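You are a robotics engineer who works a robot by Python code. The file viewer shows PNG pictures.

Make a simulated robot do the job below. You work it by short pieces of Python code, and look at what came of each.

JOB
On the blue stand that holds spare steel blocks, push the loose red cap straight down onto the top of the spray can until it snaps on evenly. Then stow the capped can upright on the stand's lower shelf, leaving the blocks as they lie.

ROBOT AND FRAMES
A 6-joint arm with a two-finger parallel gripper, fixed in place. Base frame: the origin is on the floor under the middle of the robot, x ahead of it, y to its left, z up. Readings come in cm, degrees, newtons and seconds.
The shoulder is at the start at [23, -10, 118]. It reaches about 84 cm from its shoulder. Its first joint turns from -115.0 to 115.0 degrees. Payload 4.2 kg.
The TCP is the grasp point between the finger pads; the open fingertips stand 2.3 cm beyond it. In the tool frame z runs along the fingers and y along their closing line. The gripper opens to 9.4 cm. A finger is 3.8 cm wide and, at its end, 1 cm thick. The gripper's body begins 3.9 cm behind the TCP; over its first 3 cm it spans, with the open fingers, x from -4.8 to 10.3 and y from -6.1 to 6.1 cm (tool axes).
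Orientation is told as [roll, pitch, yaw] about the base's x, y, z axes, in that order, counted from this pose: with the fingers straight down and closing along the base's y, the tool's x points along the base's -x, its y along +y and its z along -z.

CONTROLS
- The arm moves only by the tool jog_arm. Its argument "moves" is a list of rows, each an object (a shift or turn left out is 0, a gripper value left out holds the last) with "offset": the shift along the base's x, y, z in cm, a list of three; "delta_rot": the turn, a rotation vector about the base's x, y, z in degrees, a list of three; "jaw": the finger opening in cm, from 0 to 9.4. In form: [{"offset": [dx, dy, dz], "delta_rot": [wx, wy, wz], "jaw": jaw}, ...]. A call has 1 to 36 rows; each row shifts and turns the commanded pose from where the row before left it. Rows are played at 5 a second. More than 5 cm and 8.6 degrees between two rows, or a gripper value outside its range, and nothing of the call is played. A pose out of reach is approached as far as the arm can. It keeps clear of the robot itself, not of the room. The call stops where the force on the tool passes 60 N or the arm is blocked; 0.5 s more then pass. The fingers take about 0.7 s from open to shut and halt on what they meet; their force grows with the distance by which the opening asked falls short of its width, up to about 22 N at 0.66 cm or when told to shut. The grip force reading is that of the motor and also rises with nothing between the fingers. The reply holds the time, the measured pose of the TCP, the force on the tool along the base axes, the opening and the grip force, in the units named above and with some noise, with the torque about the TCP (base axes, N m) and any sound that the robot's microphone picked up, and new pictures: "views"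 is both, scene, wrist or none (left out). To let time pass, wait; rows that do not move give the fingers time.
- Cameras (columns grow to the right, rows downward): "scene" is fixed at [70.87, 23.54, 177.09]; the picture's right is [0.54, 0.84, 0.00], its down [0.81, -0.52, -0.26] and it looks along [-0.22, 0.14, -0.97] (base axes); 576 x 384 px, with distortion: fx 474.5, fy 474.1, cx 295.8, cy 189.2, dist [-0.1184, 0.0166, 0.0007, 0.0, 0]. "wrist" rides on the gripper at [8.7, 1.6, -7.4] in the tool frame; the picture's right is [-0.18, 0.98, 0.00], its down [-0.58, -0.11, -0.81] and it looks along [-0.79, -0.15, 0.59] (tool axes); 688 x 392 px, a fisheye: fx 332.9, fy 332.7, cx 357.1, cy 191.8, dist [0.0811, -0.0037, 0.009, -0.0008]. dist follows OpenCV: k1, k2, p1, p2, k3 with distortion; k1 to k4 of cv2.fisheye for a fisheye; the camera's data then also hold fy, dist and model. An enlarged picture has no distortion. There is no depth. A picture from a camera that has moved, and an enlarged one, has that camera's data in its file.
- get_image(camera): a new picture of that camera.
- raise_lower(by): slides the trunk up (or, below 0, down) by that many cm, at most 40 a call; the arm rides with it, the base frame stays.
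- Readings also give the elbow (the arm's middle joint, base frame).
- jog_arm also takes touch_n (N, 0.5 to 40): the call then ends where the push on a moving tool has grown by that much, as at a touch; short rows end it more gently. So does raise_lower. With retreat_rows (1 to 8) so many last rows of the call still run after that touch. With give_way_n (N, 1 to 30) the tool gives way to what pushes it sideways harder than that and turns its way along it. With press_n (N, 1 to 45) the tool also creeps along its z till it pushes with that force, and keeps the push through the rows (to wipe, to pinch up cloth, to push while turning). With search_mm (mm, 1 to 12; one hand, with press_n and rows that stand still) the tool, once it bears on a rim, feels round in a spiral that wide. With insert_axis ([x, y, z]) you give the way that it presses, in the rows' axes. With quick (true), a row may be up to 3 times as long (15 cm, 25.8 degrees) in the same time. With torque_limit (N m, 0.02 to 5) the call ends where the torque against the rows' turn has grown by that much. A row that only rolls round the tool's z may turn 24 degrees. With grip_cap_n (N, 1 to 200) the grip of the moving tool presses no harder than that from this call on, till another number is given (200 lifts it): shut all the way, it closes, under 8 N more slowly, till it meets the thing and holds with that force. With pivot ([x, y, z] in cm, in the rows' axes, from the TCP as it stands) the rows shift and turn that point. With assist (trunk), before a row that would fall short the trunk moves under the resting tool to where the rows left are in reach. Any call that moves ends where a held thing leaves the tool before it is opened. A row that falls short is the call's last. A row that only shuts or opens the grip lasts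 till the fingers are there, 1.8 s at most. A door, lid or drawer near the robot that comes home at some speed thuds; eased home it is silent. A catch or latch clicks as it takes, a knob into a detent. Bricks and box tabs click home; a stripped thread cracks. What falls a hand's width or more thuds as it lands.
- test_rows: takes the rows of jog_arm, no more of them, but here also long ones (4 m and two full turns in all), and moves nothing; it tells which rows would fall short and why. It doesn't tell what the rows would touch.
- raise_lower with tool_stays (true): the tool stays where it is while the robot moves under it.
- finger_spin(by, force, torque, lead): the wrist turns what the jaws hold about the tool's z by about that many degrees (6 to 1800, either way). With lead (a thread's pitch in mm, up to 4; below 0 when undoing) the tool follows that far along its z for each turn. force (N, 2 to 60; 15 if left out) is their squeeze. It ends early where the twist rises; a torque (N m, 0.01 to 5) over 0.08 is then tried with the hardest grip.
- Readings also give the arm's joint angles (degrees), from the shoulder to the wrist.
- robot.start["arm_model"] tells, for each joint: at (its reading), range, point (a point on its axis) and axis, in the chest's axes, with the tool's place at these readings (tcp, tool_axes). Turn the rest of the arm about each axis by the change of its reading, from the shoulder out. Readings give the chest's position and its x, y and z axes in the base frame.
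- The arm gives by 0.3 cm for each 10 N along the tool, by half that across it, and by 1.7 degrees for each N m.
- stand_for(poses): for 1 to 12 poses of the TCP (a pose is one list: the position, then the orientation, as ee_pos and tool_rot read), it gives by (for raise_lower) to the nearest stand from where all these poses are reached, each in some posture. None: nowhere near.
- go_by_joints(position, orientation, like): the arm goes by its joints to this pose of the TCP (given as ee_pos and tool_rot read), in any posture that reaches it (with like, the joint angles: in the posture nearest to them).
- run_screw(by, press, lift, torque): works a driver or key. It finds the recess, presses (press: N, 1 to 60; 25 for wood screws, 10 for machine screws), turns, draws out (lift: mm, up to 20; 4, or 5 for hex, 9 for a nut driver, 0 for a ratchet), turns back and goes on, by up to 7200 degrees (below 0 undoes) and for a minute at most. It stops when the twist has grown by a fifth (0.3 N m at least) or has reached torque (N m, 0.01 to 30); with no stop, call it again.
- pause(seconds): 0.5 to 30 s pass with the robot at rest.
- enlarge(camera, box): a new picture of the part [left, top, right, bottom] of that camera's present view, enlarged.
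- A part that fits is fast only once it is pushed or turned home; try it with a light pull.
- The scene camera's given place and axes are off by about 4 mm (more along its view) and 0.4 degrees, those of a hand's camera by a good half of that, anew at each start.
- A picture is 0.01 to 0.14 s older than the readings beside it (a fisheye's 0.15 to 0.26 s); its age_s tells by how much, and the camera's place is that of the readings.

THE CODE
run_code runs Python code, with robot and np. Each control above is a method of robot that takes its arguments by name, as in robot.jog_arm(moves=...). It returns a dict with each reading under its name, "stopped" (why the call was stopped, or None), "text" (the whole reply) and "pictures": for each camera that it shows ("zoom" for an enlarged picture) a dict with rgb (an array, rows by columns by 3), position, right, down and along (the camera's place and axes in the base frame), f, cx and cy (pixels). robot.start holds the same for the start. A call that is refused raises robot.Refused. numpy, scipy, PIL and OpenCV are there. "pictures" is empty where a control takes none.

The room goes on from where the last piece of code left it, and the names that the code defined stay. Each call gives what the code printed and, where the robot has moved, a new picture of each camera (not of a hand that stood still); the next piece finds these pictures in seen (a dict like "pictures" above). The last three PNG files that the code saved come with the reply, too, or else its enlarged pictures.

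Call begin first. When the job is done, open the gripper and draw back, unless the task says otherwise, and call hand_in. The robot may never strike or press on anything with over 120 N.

Request:
begin()

```text
The code runs in /workdir/runs/start0.
time_s: 0.0
ee_pos: [55.42, 23.7, 113.22]
tool_rot: [0.0, 0.1, 0.2]
wrist_force: [-0.5, -0.2, -0.1]
torque: [0.02, 0.03, 0.0]
opening: 9.4
grip_force: 0.1
joint angles: [-46.1, 28.5, 0.0, 98.8, 0.0, 52.7, 46.1]
elbow: [36.85, 4.18, 146.97]
trunk travel left (down, up): [-77.5, 21.5]
chest position: [23.01, -0.09, 118.04]
chest axes: [[1.0, 0.0004, 0.0], [-0.0004, 1.0, 0.0], [0.0, 0.0, 1.0]]
at 0 s; pictures: scene, wrist
```

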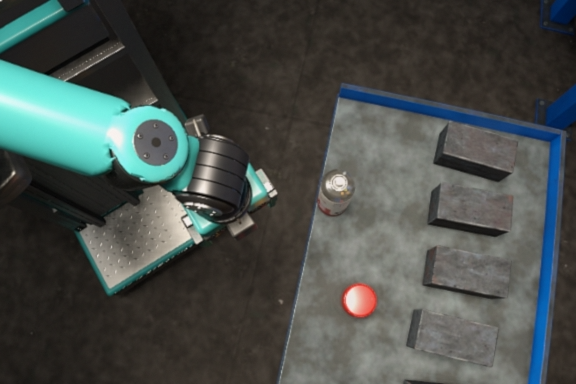

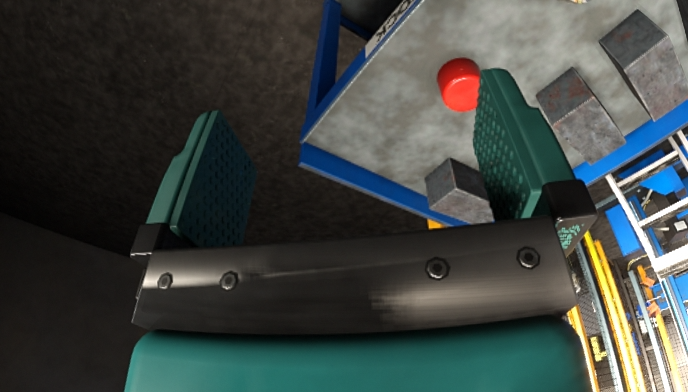

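```python
import pprint
s=robot.start
for k,v in s.items():
    if k!='pictures': print(k, ':', v)
for c,p in s['pictures'].items():
    print(c,{k:v for k,v in p.items() if k!='rgb'})
r=robot.enlarge(camera='scene',box=[270,60,576,384])
print(r['text'])
r=robot.enlarge(camera='scene',box=[290,150,400,330])
print({k:v for k,v in r['pictures']['zoom'].items() if k!='rgb'})
```

```text
stopped : None
text : time_s: 0.0
ee_pos: [55.42, 23.7, 113.22]
tool_rot: [0.0, 0.1, 0.2]
wrist_force: [-0.5, -0.2, -0.1]
torque: [0.02, 0.03, 0.0]
opening: 9.4
grip_force: 0.1
joint angles: [-46.1, 28.5, 0.0, 98.8, 0.0, 52.7, 46.1]
elbow: [36.85, 4.18, 146.97]
trunk travel left (down, up): [-77.5, 21.5]
chest position: [23.01, -0.09, 118.04]
chest axes: [[1.0, 0.0004, 0.0], [-0.0004, 1.0, 0.0], [0.0, 0.0, 1.0]]
time_s : 0.0
ee_pos : [55.42, 23.7, 113.22]
tool_rot : [0.0, 0.1, 0.2]
wrist_force : [-0.5, -0.2, -0.1]
torque : [0.02, 0.03, 0.0]
opening : 9.4
grip_force : 0.1
joint angles : [-46.1, 28.5, 0.0, 98.8, 0.0, 52.7, 46.1]
elbow : [36.85, 4.18, 146.97]
trunk travel left (down, up) : [-77.5, 21.5]
chest position : [23.01, -0.09, 118.04]
chest axes : [[1.0, 0.0004, 0.0], [-0.0004, 1.0, 0.0], [0.0, 0.0, 1.0]]
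arm_model : {'at': [-46.11, 28.54, 0.0, 98.76, 0.0, 52.7, 46.08], 'range': [[-112.0, 112.0], [-18.0, 155.0], [0.0, 0.0], [2.0, 147.0], [-84.0, 84.0], [-115.0, 115.0], [-172.0, 172.0]], 'point': [[-0.01, -10.0, -9.99], [-0.01, -10.0, 0.01], [3.47, -6.39, 9.23], [13.8, 4.36, 28.99], [28.25, 19.37, 17.7], [32.44, 23.73, 13.1], [32.44, 23.73, 6.1]], 'axis': [[0.0, 0.0, -1.0], [-0.7207, 0.6933, 0.0], [0.0, 0.0, 0.0], [-0.7207, 0.6933, 0.0], [-0.4201, -0.4368, -0.7954], [-0.7207, 0.6933, 0.0], [0.0, 0.0, -1.0]], 'slides': [False, False, False, False, False, False, False], 'tcp': [32.44, 23.73, -4.6], 'tool_axes': [[-1.0, -0.0005, 0.0], [-0.0005, 1.0, 0.0], [0.0, 0.0, -1.0]]}
scene {'position': array([ 70.87,  23.54, 177.09]), 'right': array([0.5418, 0.8405, 0.    ]), 'down': array([ 0.8123, -0.5237, -0.2568]), 'along': array([-0.2158,  0.1391, -0.9665]), 'f': 474.5, 'cx': 295.8, 'cy': 189.2, 'fy': 474.1, 'dist': array([-0.1184,  0.0166,  0.0007,  0.    ,  0.    ]), 'model': 'radial', 'age_s': 0.082}
wrist {'position': array([ 46.85,  25.39, 120.65]), 'right': array([1.836e-01, 9.830e-01, 4.000e-04]), 'down': array([ 0.5812, -0.1088,  0.8065]), 'along': array([ 0.7928, -0.1478, -0.5913]), 'f': 332.9, 'cx': 357.1, 'cy': 191.8, 'fy': 332.7, 'dist': array([ 0.0811, -0.0037,  0.009 , -0.0008]), 'model': 'fisheye', 'age_s': 0.252}
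1.11 times; it has an f, cx and cy of its own
{'position': array([ 70.87,  23.54, 177.09]), 'right': array([0.5418, 0.8405, 0.    ]), 'down': array([ 0.8123, -0.5237, -0.2568]), 'along': array([-0.2158,  0.1391, -0.9665]), 'f': 997.8, 'cx': 182.7, 'cy': 82.9, 'age_s': 0.082}
at 0 s; pictures: 002_zoom.png, 003_zoom.png
```

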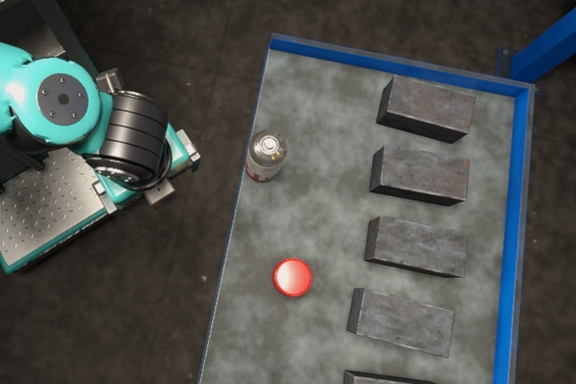

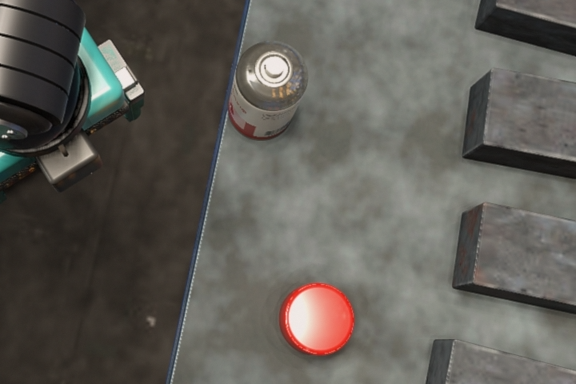

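```python
import cv2
from PIL import Image, ImageDraw
from scipy.spatial.transform import Rotation as Rot
np.set_printoptions(precision=2,suppress=True)
def ray(p,u,v):
    fy=p.get('fy',p['f'])
    K=np.array([[p['f'],0,p['cx']],[0,fy,p['cy']],[0,0,1.]])
    pt=np.array([[[u,v]]],float)
    m=p.get('model')
    if m=='fisheye':
        xd=(u-p['cx'])/p['f']; yd=(v-p['cy'])/fy
        rd=np.hypot(xd,yd); k=p['dist']; th=rd
        for i in range(30):
            f=th*(1+k[0]*th**2+k[1]*th**4+k[2]*th**6+k[3]*th**8)-rd
            df=1+3*k[0]*th**2+5*k[1]*th**4+7*k[2]*th**6+9*k[3]*th**8
            th-=f/df
        c=np.array([np.sin(th)*xd/max(rd,1e-9),np.sin(th)*yd/max(rd,1e-9),np.cos(th)])
    elif m=='radial':
        x,y=cv2.undistortPointsIter(pt,K,np.array(p['dist'],float),None,None,(3,100,1e-9))[0,0]; c=np.array([x,y,1])
    else:
        c=np.array([(u-p['cx'])/p['f'],(v-p['cy'])/fy,1])
    d=c[0]*np.array(p['right'])+c[1]*np.array(p['down'])+c[2]*np.array(p['along'])
    return np.array(p['position'],float),d/np.linalg.norm(d)
def proj(p,X):
    X=np.atleast_2d(np.array(X,float))-np.array(p['position'])
    c=np.stack([X@np.array(p['right']),X@np.array(p['down']),X@np.array(p['along'])],1)
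    fy=p.get('fy',p['f']); m=p.get('model')
    if m=='fisheye':
        r=np.hypot(c[:,0],c[:,1]); th=np.arctan2(r,c[:,2]); k=p['dist']
        rd=th*(1+k[0]*th**2+k[1]*th**4+k[2]*th**6+k[3]*th**8)
        x=c[:,0]/np.maximum(r,1e-9)*rd; y=c[:,1]/np.maximum(r,1e-9)*rd
    else:
        x=c[:,0]/c[:,2]; y=c[:,1]/c[:,2]
        if m=='radial':
            k=p['dist']; r2=x*x+y*y; g=1+k[0]*r2+k[1]*r2*r2+k[4]*r2**3
            x,y=x*g+2*k[2]*x*y+k[3]*(r2+2*x*x), y*g+k[2]*(r2+2*y*y)+2*k[3]*x*y
    return np.stack([p['f']*x+p['cx'],fy*y+p['cy']],1)
def tri(rays):
    A=np.zeros((3,3));b=np.zeros(3)
    for o,d in rays:
        M=np.eye(3)-np.outer(d,d);A+=M;b+=M@o
    X=np.linalg.solve(A,b)
    return X,[round(float(np.linalg.norm(np.cross(X-o,d))),2) for o,d in rays]
def onz(p,u,v,z):
    o,d=ray(p,u,v); return o+d*(z-o[2])/d[2]
def save(p,name,scale=1,box=None):
    im=Image.fromarray(np.array(p['rgb']).astype(np.uint8))
    if box: im=im.crop(box)
    im=im.resize((int(im.width*scale),int(im.height*scale)),Image.LANCZOS); im.save(name)
S0=s['pictures']['scene'];W0=s['pictures']['wrist']
print('cap',tri([ray(S0,359,300),ray(W0,461,78)]))
print('corner',tri([ray(S0,341,85),ray(W0,302,145)]))
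for z in (75,80,85,90):
    print(z,onz(S0,341,85,z),onz(S0,565,131,z),onz(S0,279,383,z),onz(S0,359,300,z),onz(S0,333,203,z))
save(W0,'w.png',2)
```

```text
cap (array([75.42, 35.26, 81.4 ]), [0.26, 0.26])
corner (array([ 47.45,  34.58, 125.73]), [8.79, 8.79])
75 [32.3  61.22 75.  ] [ 70.94 100.5   75.  ] [80.69 13.12 75.  ] [75.68 36.32 75.  ] [55.19 43.43 75.  ]
80 [34.19 59.37 80.  ] [70.93 96.73 80.  ] [80.21 13.63 80.  ] [75.44 35.7  80.  ] [55.95 42.46 80.  ]
85 [36.08 57.52 85.  ] [70.93 92.96 85.  ] [79.73 14.14 85.  ] [75.21 35.07 85.  ] [56.72 41.48 85.  ]
90 [37.97 55.68 90.  ] [70.93 89.19 90.  ] [79.24 14.65 90.  ] [74.97 34.45 90.  ] [57.49 40.51 90.  ]
at 0 s; pictures: w.png
```

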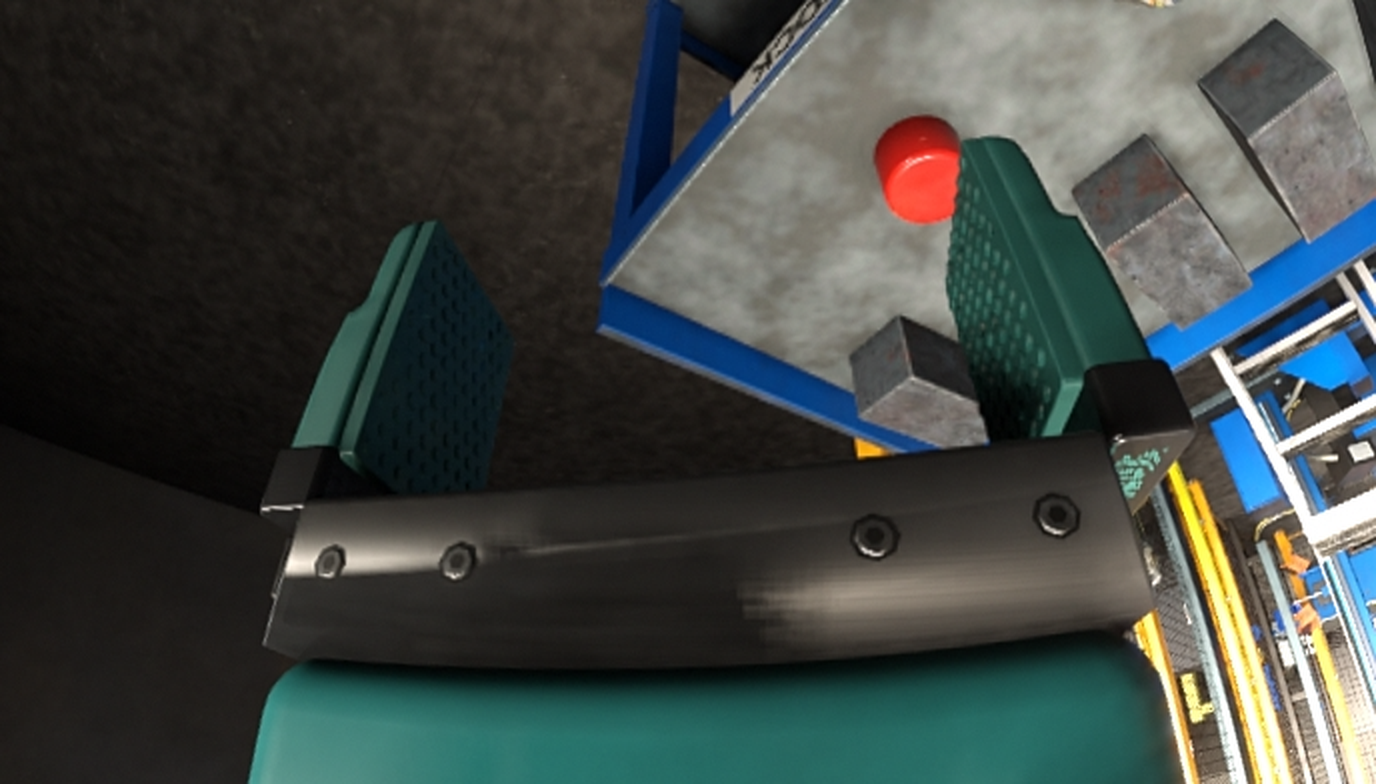

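```python
R0=np.diag([-1.,1.,-1.])
def Rof(rpy): return Rot.from_euler('xyz',rpy,degrees=True).as_matrix()@R0
def rpy_of(R): return Rot.from_matrix(R@R0.T).as_euler('xyz',degrees=True)
last=dict(s)
def brief(r):
    print('t',r.get('time_s'),'pos',r['ee_pos'],'rot',r['tool_rot'],'F',r['wrist_force'],'T',r['torque'],'open',r['opening'],'grip',r['grip_force'],'\n   q',r['joint angles'],'elbow',r['elbow'],'chest',r['chest position'],'stopped',r['stopped'])
    known=('time_s','ee_pos','tool_rot','wrist_force','torque','opening','grip_force','joint angles','elbow','trunk travel','chest')
    for l in r['text'].split('\n'):
        if not l.startswith(known): print('   >',l)
def rows_to(pos=None,R=None,step=4.0,astep=7.0,jaw=None,frm=None):
    f=frm or last
    p0=np.array(f['ee_pos'],float);Rc=Rof(f['tool_rot'])
    d=np.zeros(3) if pos is None else np.array(pos,float)-p0
    w=np.zeros(3) if R is None else Rot.from_matrix(R@Rc.T).as_rotvec(degrees=True)
    n=int(max(1,np.ceil(np.linalg.norm(d)/step),np.ceil(np.linalg.norm(w)/astep)))
    rows=[{'offset':(d/n).tolist(),'delta_rot':(w/n).tolist()} for i in range(n)]
    if jaw is not None:
        for r_ in rows: r_['jaw']=jaw
    return rows
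def jog(rows,quiet=False,**kw):
    global last
    r=robot.jog_arm(moves=rows,**kw); last=r
    if not quiet: brief(r)
    return r
def goto(pos=None,R=None,step=4.0,astep=7.0,jaw=None,**kw):
    return jog(rows_to(pos,R,step,astep,jaw),**kw)
def trunk(by,**kw):
    global last
    r=robot.raise_lower(by=by,**kw); last=r; brief(r); return r
def pause(t=0.6):
    global last
    r=robot.pause(seconds=t); last=r; brief(r); return r
def pic(c='wrist'):
    return robot.get_image(camera=c)['pictures'][c]
EN=np.array([1,1,0])/2**.5; ET=np.array([-1,1,0])/2**.5; EZ=np.array([0,0,1.])
def P(n,t,z): return n*EN+t*ET+z*EZ
def NTZ(X): X=np.array(X); return np.array([X@EN,X@ET,X[2]])
print(NTZ(last['ee_pos']), NTZ([23,-10,118]))
for z in (0,15,25): print(z,onz(S0,110,294,z),onz(S0,77,232,z),onz(S0,200,243,z))
r=goto(P(52,-15,108),Rof([0,0,50]))
```

```text
[ 55.95 -22.43 113.22] [  9.19 -23.33 118.  ]
0 [ 27.78 -31.19   0.  ] [ -0.17 -31.45   0.  ] [29.41  7.28  0.  ]
15 [ 31.43 -26.55  15.  ] [  5.85 -26.8   15.  ] [32.92  8.66 15.  ]
25 [ 33.86 -23.46  25.  ] [  9.86 -23.69  25.  ] [35.26  9.57 25.  ]
t 2.0 pos [47.36, 26.18, 108.26] rot [0.1, 0.0, 50.0] F [-0.6, -0.2, 0.0] T [-0.01, -0.01, -0.01] open 9.4 grip 0.1 
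   q [-55.9, 29.3, 0.0, 109.1, -0.3, 41.5, 6.1] elbow [34.46, 6.83, 146.63] chest [23.01, -0.1, 118.04] stopped None
   > joints allow a turn about the tool's z of: [160.0, -170.0]
at 2 s; pictures: scene, wrist
```

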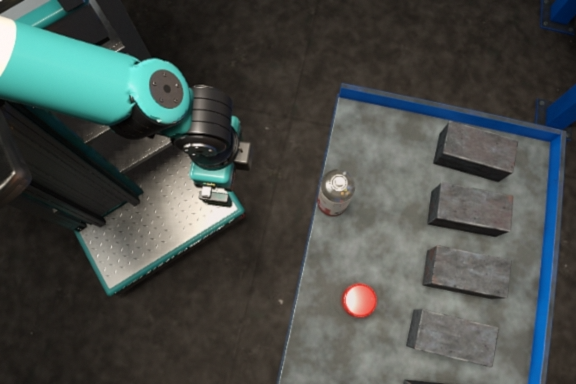

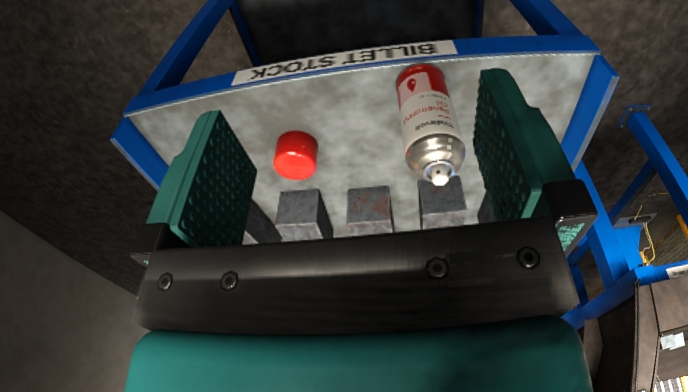

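```python
W1=seen['wrist'];S1=seen['scene']
def zoom(c,box):
    r=robot.enlarge(camera=c,box=box); return r['pictures']['zoom']
Z1=zoom('wrist',[250,40,500,200])
ZS1=zoom('scene',[300,160,375,225])
ZS2=zoom('scene',[325,275,395,325])
print(tri([ray(S1,341,85),ray(W1,617,74)]))
print(tri([ray(S1,341,182),ray(W1,441,180)]))
print(tri([ray(W0,300,163),ray(W1,111,138)]))
print(tri([ray(W0,302,143),ray(W1,124,115)]))
```

```text
(array([34.48, 58.72, 82.3 ]), [0.55, 0.55])
(array([55.51, 43.24, 94.9 ]), [0.4, 0.4])
(array([79.43, 11.74, 89.49]), [0.87, 0.87])
(array([79.69, 11.51, 85.14]), [0.96, 0.96])
at 2 s; pictures: 006_zoom.png, 007_zoom.png, 008_zoom.png
```

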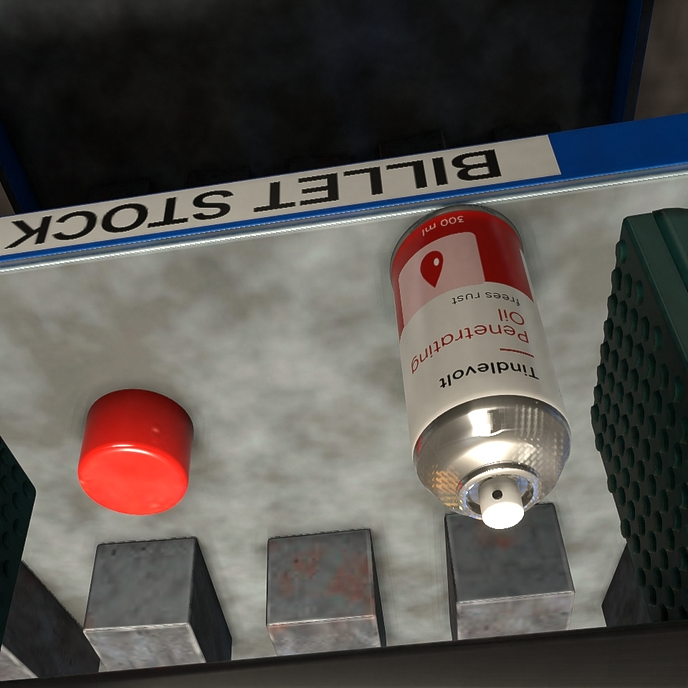

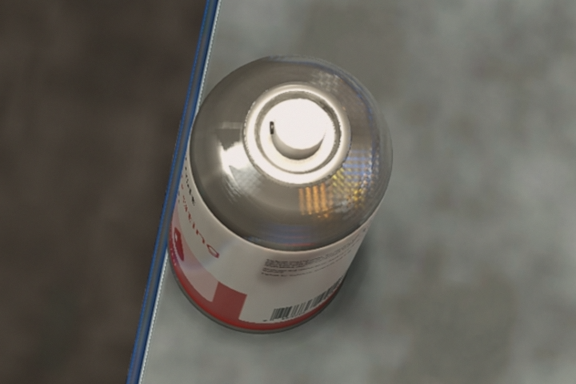

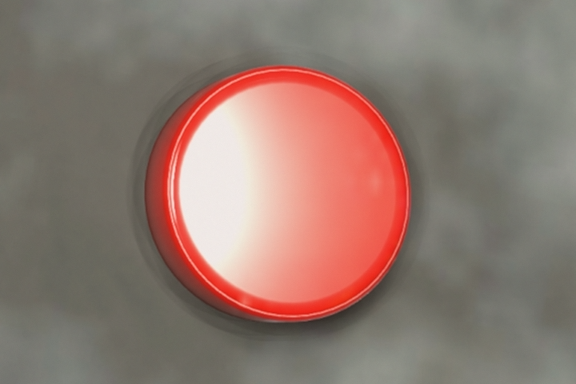

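```python
r=trunk(-12)
W2=pic(); Z2=zoom('wrist',[230,0,520,200])
r=trunk(-22)
W3=pic()
def up(p,name,scale=2,gamma=1.0):
    a=np.array(p['rgb']).astype(float)/255
    a=(a**gamma*255).astype(np.uint8)[::-1,::-1]
    im=Image.fromarray(a); im=im.resize((int(im.width*scale),int(im.height*scale)),Image.LANCZOS); im.save(name)
save(W2,'w2.png',2)
a=(np.array(W3['rgb'])/255.)**0.55*255
save({'rgb':a},'w3.png',2)
```

```text
t 4.0 pos [47.31, 26.24, 96.24] rot [0.4, -0.1, 49.7] F [-0.5, 0.1, 0.0] T [0.0, -0.04, -0.01] open 9.4 grip 0.0 
   q [-55.9, 29.3, 0.0, 109.1, -0.3, 41.5, 6.3] elbow [34.59, 6.88, 134.92] chest [23.01, 0.06, 105.99] stopped None
t 7.2 pos [47.39, 26.2, 74.19] rot [0.4, -0.1, 49.7] F [-0.3, -1.5, 0.5] T [-0.04, 0.01, -0.03] open 9.4 grip 0.0 
   q [-55.8, 29.4, 0.0, 109.1, -0.4, 41.5, 6.3] elbow [34.57, 7.0, 112.77] chest [23.12, -0.02, 84.03] stopped None
at 7 s; pictures: scene, wrist, w2.png, w3.png
```

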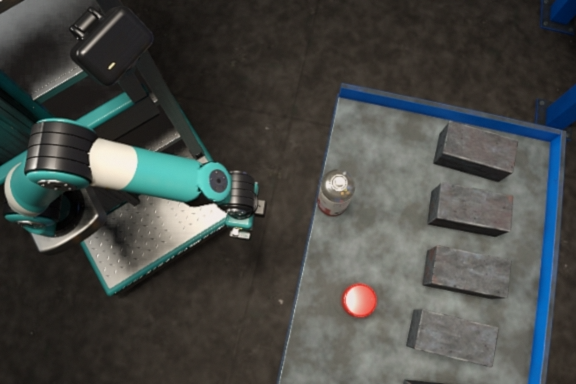

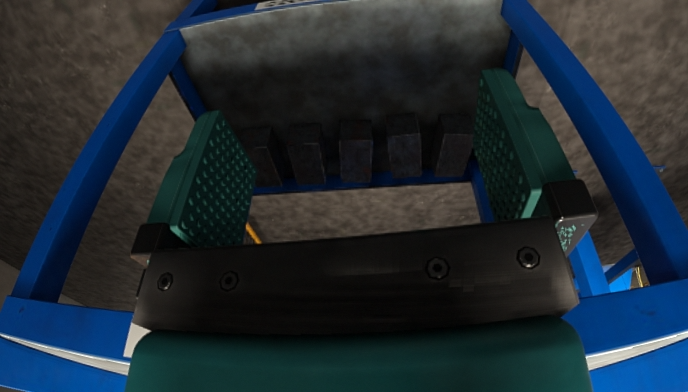

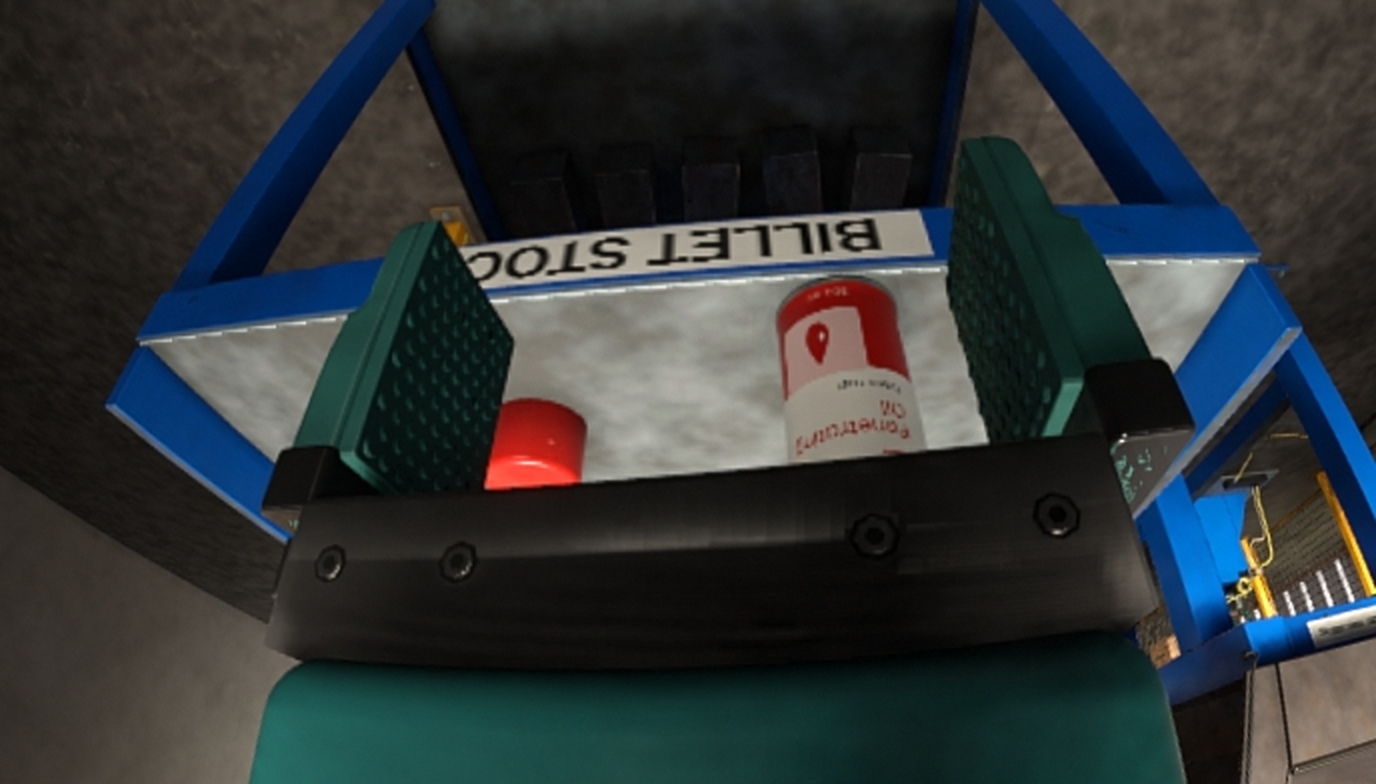

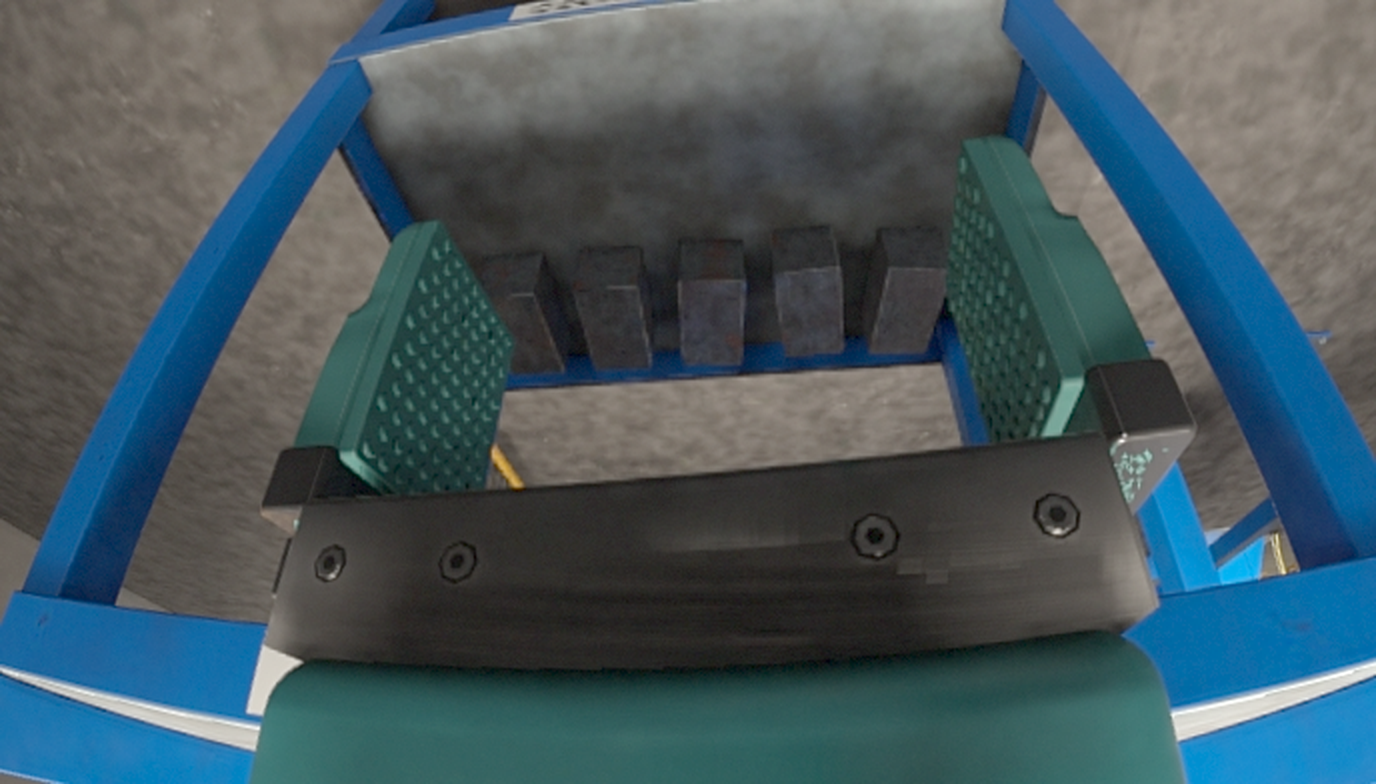

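```python
r=trunk(-22)
W4=pic()
def gsave(p,name,scale=2,g=0.55,box=None):
    a=(np.array(p['rgb'])/255.)**g*255
    save({'rgb':a},name,scale,box)
gsave(W4,'w4.png')
```

```text
t 10.4 pos [47.42, 26.27, 52.41] rot [0.4, -0.1, 49.7] F [0.3, 0.7, 0.0] T [-0.01, -0.02, 0.03] open 9.4 grip 0.2 
   q [-55.9, 29.3, 0.0, 109.0, -0.4, 41.6, 6.3] elbow [34.1, 6.93, 90.71] chest [23.1, 0.04, 62.08] stopped None
at 10 s; pictures: scene, wrist, w4.png
```

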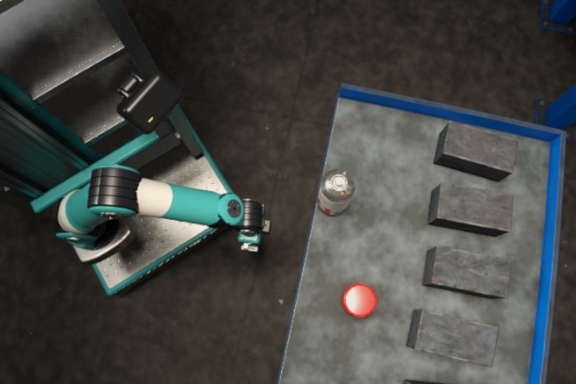

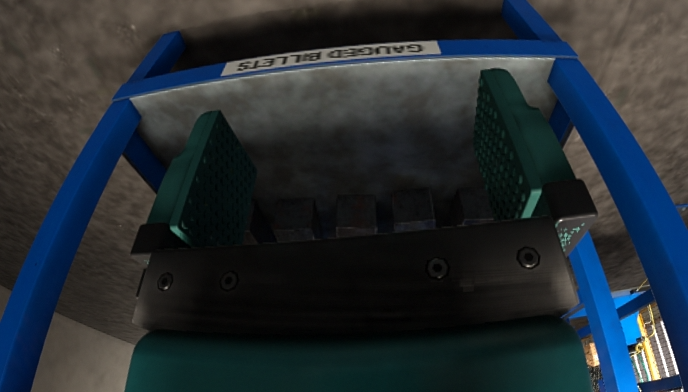

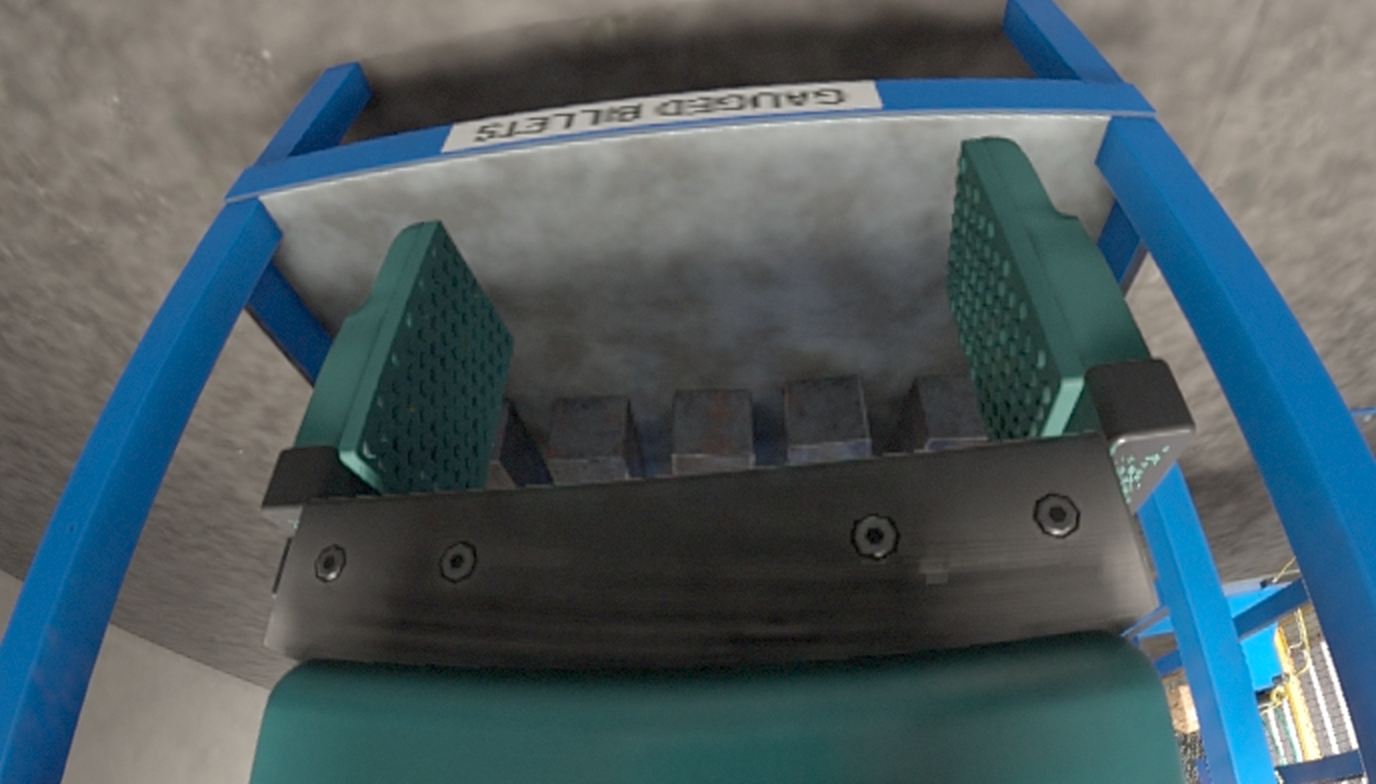

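```python
def T2(*a):
    X,e=tri([ray(p,u/k,v/k) for p,u,v,k in a]); return NTZ(X),e
print('lower R inner corner',T2((W3,360,58,2),(W4,259,196,2)))
print('lower R leg back',T2((W3,372,91,2),(W4,282,236,2)))
print('lower L leg back',T2((W3,1003,28,2),(W4,1096,162,2)))
print('label R top',T2((W3,511,20,2),(W4,442,152,2)))
print('blk3 bottom R',T2((W3,680,240,2),(W4,675,391,2)))
print('blk3 bottom L',T2((W3,742,240,2),(W4,750,391,2)))
print('blk3 top R',T2((W3,679,279,2),(W4,672,455,2)))
print('blk4 bottom L',T2((W3,831,226,2),(W4,859,376,2)))
print('blk2 bottom L',T2((W3,640,248,2),(W4,628,396,2)))
print('top beam R bottom',T2((W2,163,294,2),(W3,17,592,2)))
print('top beam R top',T2((W2,137,340,2),(W1,123,113,1)))
print('top beam L top',T2((W2,1260,257,2),(W1,600,52,1)))
print('top label L bottom',T2((W2,920,210,2),(W1,453,40,1)))
print('top label L top',T2((W2,932,255,2),(W1,456,53,1)))
```

```text
lower R inner corner (array([ 66.52, -51.18,  22.16]), [0.02, 0.02])
lower R leg back (array([ 70.19, -51.15,  22.67]), [0.14, 0.14])
lower L leg back (array([70.78, 10.74, 22.07]), [0.02, 0.02])
label R top (array([ 66.16, -35.03,  21.74]), [0.02, 0.02])
blk3 bottom R (array([ 95.47, -23.16,  21.94]), [0.1, 0.1])
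blk3 bottom L (array([ 96.2 , -15.88,  21.99]), [0.08, 0.08])
blk3 top R (array([ 94.01, -22.91,  29.99]), [0.02, 0.02])
blk4 bottom L (array([95.03, -5.33, 21.9 ]), [0.1, 0.1])
blk2 bottom L (array([ 96.89, -28.25,  21.14]), [0.15, 0.15])
top beam R bottom (array([ 66.61, -55.36,  75.64]), [0.06, 0.06])
top beam R top (array([ 63.95, -48.61,  83.64]), [1.03, 1.03])
top beam L top (array([62.57, 11.33, 83.61]), [1.33, 1.33])
top label L bottom (array([62.42, -5.88, 80.66]), [0.89, 0.89])
top label L top (array([62.47, -6.07, 83.53]), [0.8, 0.8])
at 10 s; pictures: none, as the robot has not moved
```

```python
r=trunk(30); r=trunk(26)
r=goto(P(57,-11,108),Rof([0,0,50]))
pause(1.0)
WA=pic(); ZA=zoom('wrist',[230,20,490,230])
print({k:v for k,v in ZA.items() if k!='rgb'})
```

```text
t 14.5 pos [47.4, 26.23, 82.11] rot [0.4, 0.0, 49.7] F [-0.2, 0.3, 0.0] T [0.0, 0.02, 0.01] open 9.4 grip 0.0 
   q [-55.8, 29.3, 0.0, 109.0, -0.4, 41.6, 6.3] elbow [34.38, 6.89, 120.64] chest [22.94, -0.03, 91.93] stopped None
t 18.2 pos [47.43, 26.13, 108.25] rot [0.4, 0.0, 49.7] F [-0.4, 0.0, 0.9] T [-0.01, -0.02, -0.02] open 9.4 grip 0.1 
   q [-55.8, 29.1, 0.0, 109.0, -0.4, 41.9, 6.3] elbow [34.27, 6.66, 146.3] chest [23.08, 0.01, 117.75] stopped None
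t 18.9 pos [47.97, 32.65, 107.78] rot [-0.3, 0.0, 49.9] F [0.3, -1.6, 0.3] T [0.02, -0.03, -0.02] open 9.4 grip 0.2 
   q [-59.9, 36.9, 0.0, 94.9, 0.4, 48.3, 9.8] elbow [34.8, 10.49, 143.47] chest [23.08, -0.0, 117.75] stopped None
   > joints allow a turn about the tool's z of: [160.0, -180.0]
t 19.9 pos [47.98, 32.6, 107.79] rot [-0.2, -0.1, 49.9] F [0.5, -0.4, -0.3] T [0.02, 0.02, 0.02] open 9.4 grip 0.1 
   q [-59.8, 36.7, 0.0, 95.2, 0.3, 48.1, 9.7] elbow [35.0, 10.44, 143.75] chest [23.09, 0.01, 117.75] stopped None
   > mean force: [-0.15, 0.1, 0.0]
{'position': array([ 41.15,  27.07, 115.21]), 'right': array([-0.63,  0.77, -0.  ]), 'down': array([0.45, 0.38, 0.81]), 'along': array([ 0.63,  0.51, -0.59]), 'f': 786.5, 'cx': 335.4, 'cy': 524.5, 'age_s': 0.256}
at 20 s; pictures: scene, wrist, 023_zoom.png
```

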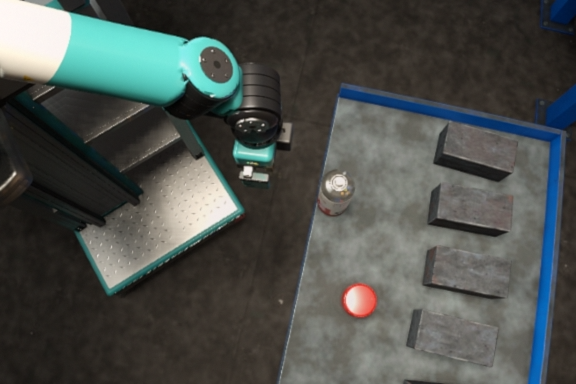

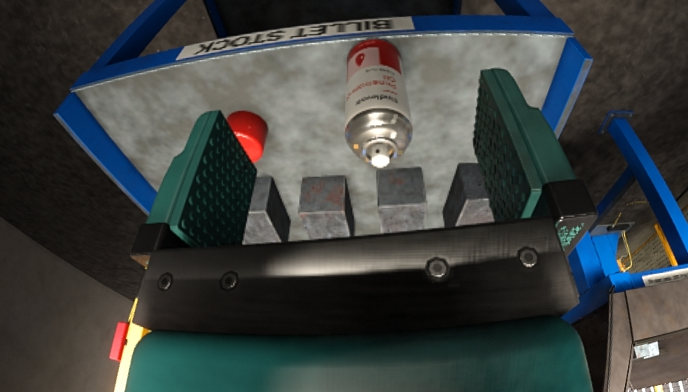

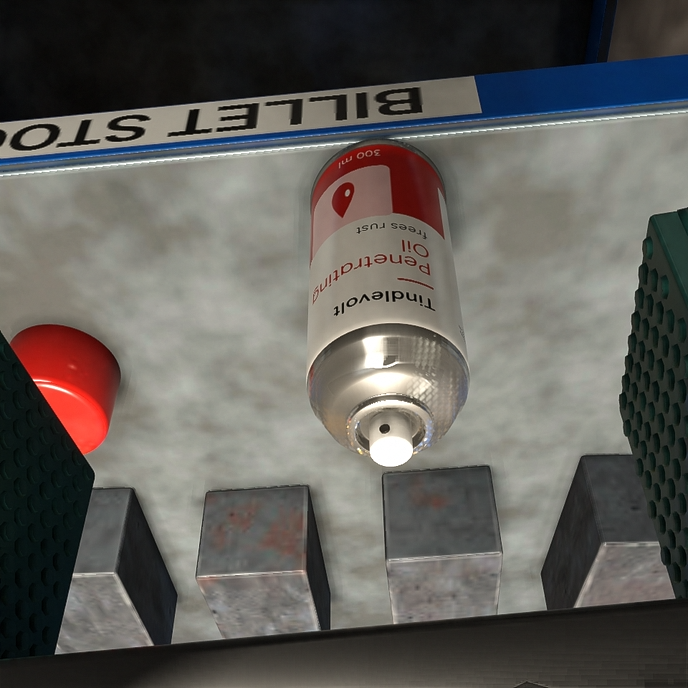

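```python
print(T2((ZA,391,451,1),(ZS1,298,122,1)))
def view(target,yaw,z,back=3.0,half=70):
    R=Rof([0,0,yaw]); xa=R[:,0]
    pos=np.array([target[0],target[1],z])+xa*back
    goto(pos,R,astep=8,quiet=True); r=pause(0.8)
    W=pic(); u,v=proj(W,target)[0]
    box=[int(max(0,u-half)),int(max(0,v-half)),int(u+half),int(v+half)]
    return W,zoom('wrist',box)
can=np.array([55.5,43.2,93])
V={}
V[45]=view(can,45,102.5)
V[125]=view(can,125,102.5)
V[-45]=view(can,-45,102.5)
```

```text
(array([69.31, -9.84, 96.85]), [0.36, 0.36])
t 21.9 pos [53.61, 41.09, 102.66] rot [-0.2, -0.2, 45.2] F [0.2, 0.6, 0.0] T [0.0, 0.01, -0.03] open 9.4 grip 0.1 
   q [-59.3, 56.8, 0.0, 65.4, 0.4, 57.7, 13.7] elbow [38.84, 16.79, 133.81] chest [23.09, 0.01, 117.75] stopped None
   > mean force: [0.02, -0.14, 0.06]
t 25.1 pos [57.14, 40.76, 102.41] rot [0.1, 0.0, 124.9] F [-0.9, -0.4, 0.3] T [-0.01, -0.05, 0.02] open 9.4 grip 0.1 
   q [-56.1, 60.5, 0.0, 58.0, 0.0, 61.5, -68.7] elbow [40.88, 16.86, 131.88] chest [23.09, 0.01, 117.75] stopped None
   > mean force: [0.03, -0.08, -0.09]
t 30.8 pos [53.27, 45.42, 102.43] rot [0.0, 0.3, -44.7] F [0.4, 0.3, -0.1] T [-0.04, -0.01, 0.02] open 9.4 grip 0.0 
   q [-61.2, 65.0, 0.0, 48.7, -0.7, 66.3, 106.6] elbow [38.95, 19.3, 129.14] chest [23.09, 0.02, 117.75] stopped None
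   > mean force: [0.02, -0.14, -0.35]
at 31 s; pictures: scene, wrist, 028_zoom.png, 032_zoom.png, 036_zoom.png
```

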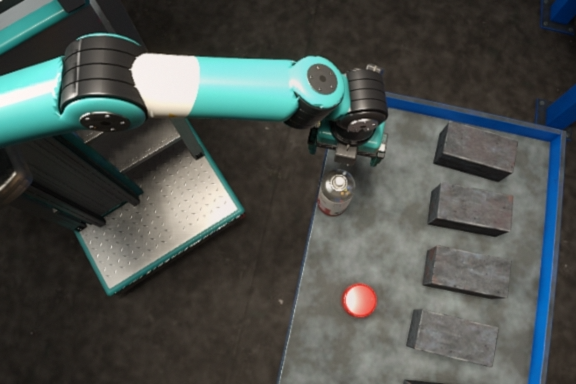

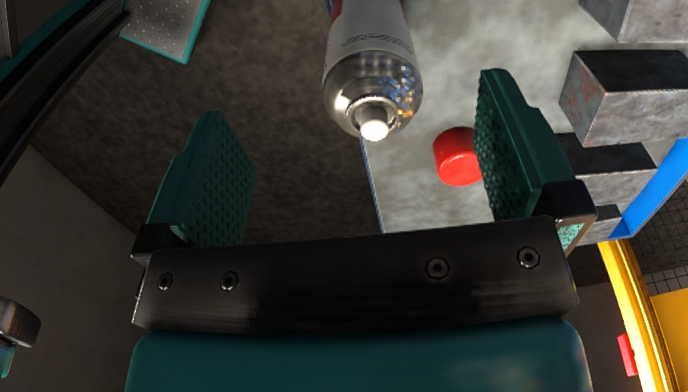

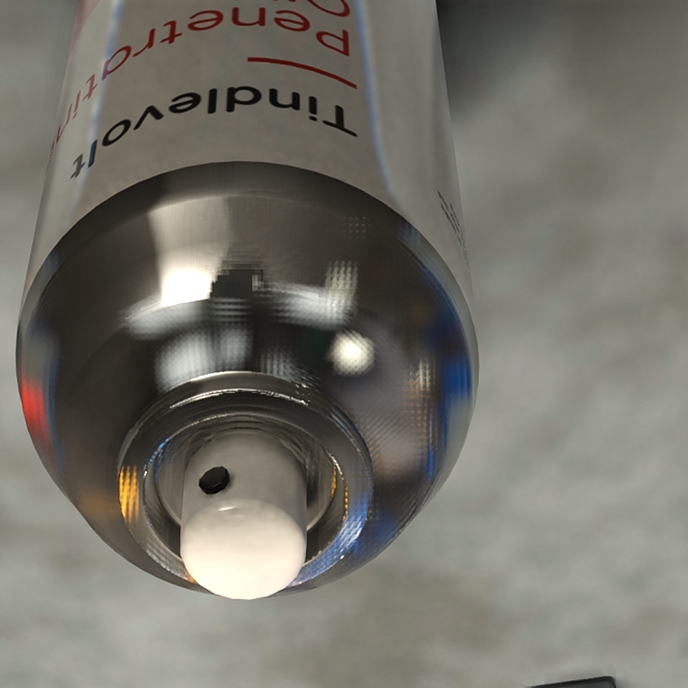

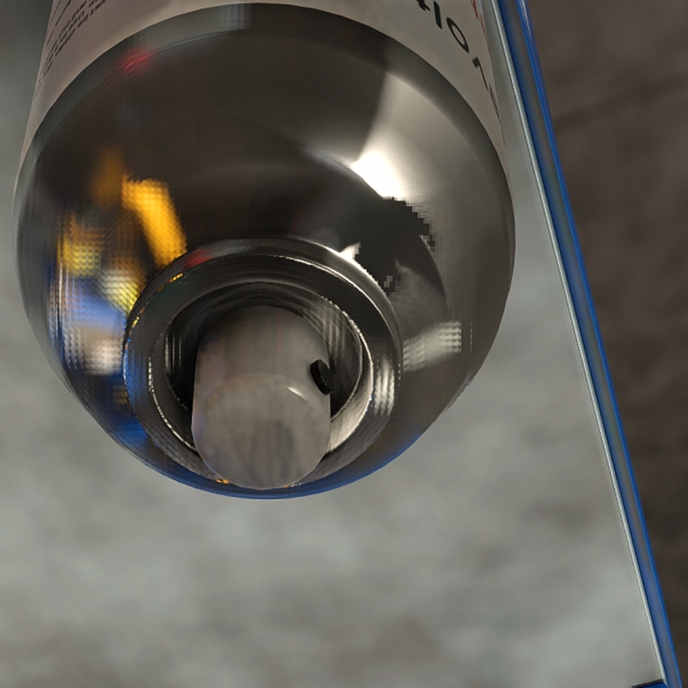

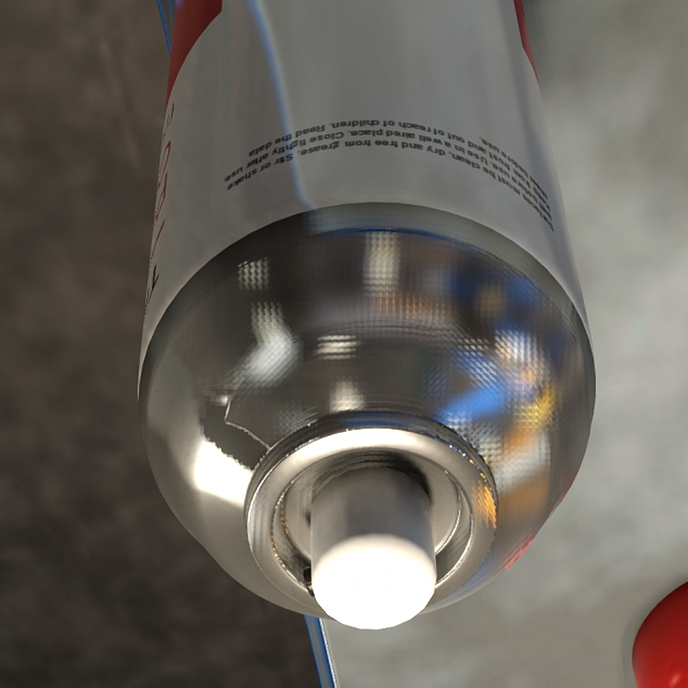

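```python
from scipy.optimize import least_squares
Za,Zb,Zc=V[45][1],V[125][1],V[-45][1]
X,e=tri([ray(Za,243,549),ray(Zb,261,430),ray(Zc,374,582)]);print(X,NTZ(X),e)
print('with scene',tri([ray(ZS1,298,122),ray(Zb,261,430),ray(Zc,374,582),ray(Za,243,549)]))
print(onz(ZS1,298,122,X[2]))
def fitcirc(obs,x0):
    def res(x):
        out=[]
        for p,pts in obs:
            for u,v in pts:
                q=onz(p,u,v,x[2]); out.append(np.hypot(q[0]-x[0],q[1]-x[1])-x[3])
        return out
    r=least_squares(res,x0); return r.x,np.std(r.fun)
sh=[(Za,[(240,161),(150,176),(80,218),(35,282),(330,178),(400,219),(455,287)]),
    (Zb,[(260,4),(170,20),(90,70),(35,140),(350,17),(430,60),(490,130)]),
    (Zc,[(360,202),(280,215),(210,256),(160,317),(450,216),(520,256),(575,320)])]
print(fitcirc(sh,[X[0],X[1],92,2.8]))
def circ(c,r,n=90): 
    a=np.linspace(0,2*np.pi,n); return np.stack([c[0]+r*np.cos(a),c[1]+r*np.sin(a),np.full(n,c[2])],1)
def overlay(p,circs,name,scale=1,g=1.0):
    a=((np.array(p['rgb'])/255.)**g*255).astype(np.uint8)
    im=Image.fromarray(a); im=im.resize((int(im.width*scale),int(im.height*scale)),Image.LANCZOS); d=ImageDraw.Draw(im)
    for c,r in circs:
        q=(proj(p,circ(c,r))+0.5)*scale-0.5; d.line([tuple(x) for x in q],fill=(0,255,0),width=1)
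    im.save(name)
```

```text
[56.76 42.49 95.77] [ 70.18 -10.09  95.77] [0.05, 0.17, 0.21]
with scene (array([56.39, 42.49, 96.04]), [0.75, 0.57, 0.11, 0.22])
[55.58 42.62 95.77]
(array([56.71, 42.51, 92.37,  3.21]), np.float64(0.12393833269683531))
at 31 s; pictures: none, as the robot has not moved
```

```python
cap=np.array([76.2,35.3,82.5]); print(NTZ(cap))
def view2(target,pos,R,half=60):
    goto(pos,R,astep=8,quiet=True); r=pause(0.8)
    W=pic(); u,v=proj(W,target)[0]
    box=[int(max(0,u-half)),int(max(0,v-half)),int(u+half),int(v+half)]
    return W,zoom('wrist',box)
C={}
C[0]=view2(cap,P(71,-22,102),Rof([0,0,0]))
goto(P(70,-28,102),Rof([0,0,45]),quiet=True)
trunk(-8)
C[1]=view2(cap,P(72,-28,91),Rof([0,0,48]))
C[2]=view2(cap,P(72,-35,92),Rof([0,0,100]))
```

```text
[ 78.84 -28.92  82.5 ]
t 33.4 pos [65.81, 34.61, 101.94] rot [-0.2, -0.3, -0.2] F [0.1, -0.8, -0.8] T [0.02, 0.01, 0.0] open 9.4 grip 0.1 
   q [-46.3, 62.2, 0.0, 55.4, 0.5, 62.3, 46.1] elbow [45.08, 13.61, 130.85] chest [23.09, 0.01, 117.75] stopped None
   > mean force: [0.16, -0.01, 0.0]
t 36.8 pos [69.34, 29.85, 94.24] rot [0.1, 0.3, 44.8] F [0.0, 0.3, -0.1] T [0.06, -0.03, -0.04] open 9.4 grip 0.0 
   q [-40.6, 61.0, 0.0, 58.1, -0.1, 61.2, -4.2] elbow [47.36, 11.12, 124.13] chest [22.99, 0.05, 110.03] stopped None
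t 38.3 pos [70.55, 31.1, 90.98] rot [0.1, 0.0, 48.4] F [-0.2, -0.8, 1.0] T [-0.02, 0.02, -0.01] open 9.4 grip 0.1 
   q [-40.7, 67.9, 0.0, 49.9, -0.4, 62.3, -7.3] elbow [48.38, 12.01, 119.56] chest [22.99, 0.05, 110.03] stopped None
   > mean force: [-0.01, 0.05, -0.02]
t 40.8 pos [75.82, 26.07, 92.06] rot [0.0, -0.2, 99.6] F [-1.0, 0.2, -0.9] T [-0.02, 0.01, -0.02] open 9.4 grip 0.0 
   q [-34.2, 69.6, 0.0, 44.1, -0.2, 66.2, -65.3] elbow [51.2, 9.2, 118.63] chest [22.99, 0.05, 110.03] stopped None
   > mean force: [-0.15, -0.05, 0.01]
at 41 s; pictures: scene, wrist, 041_zoom.png, 047_zoom.png, 051_zoom.png
```

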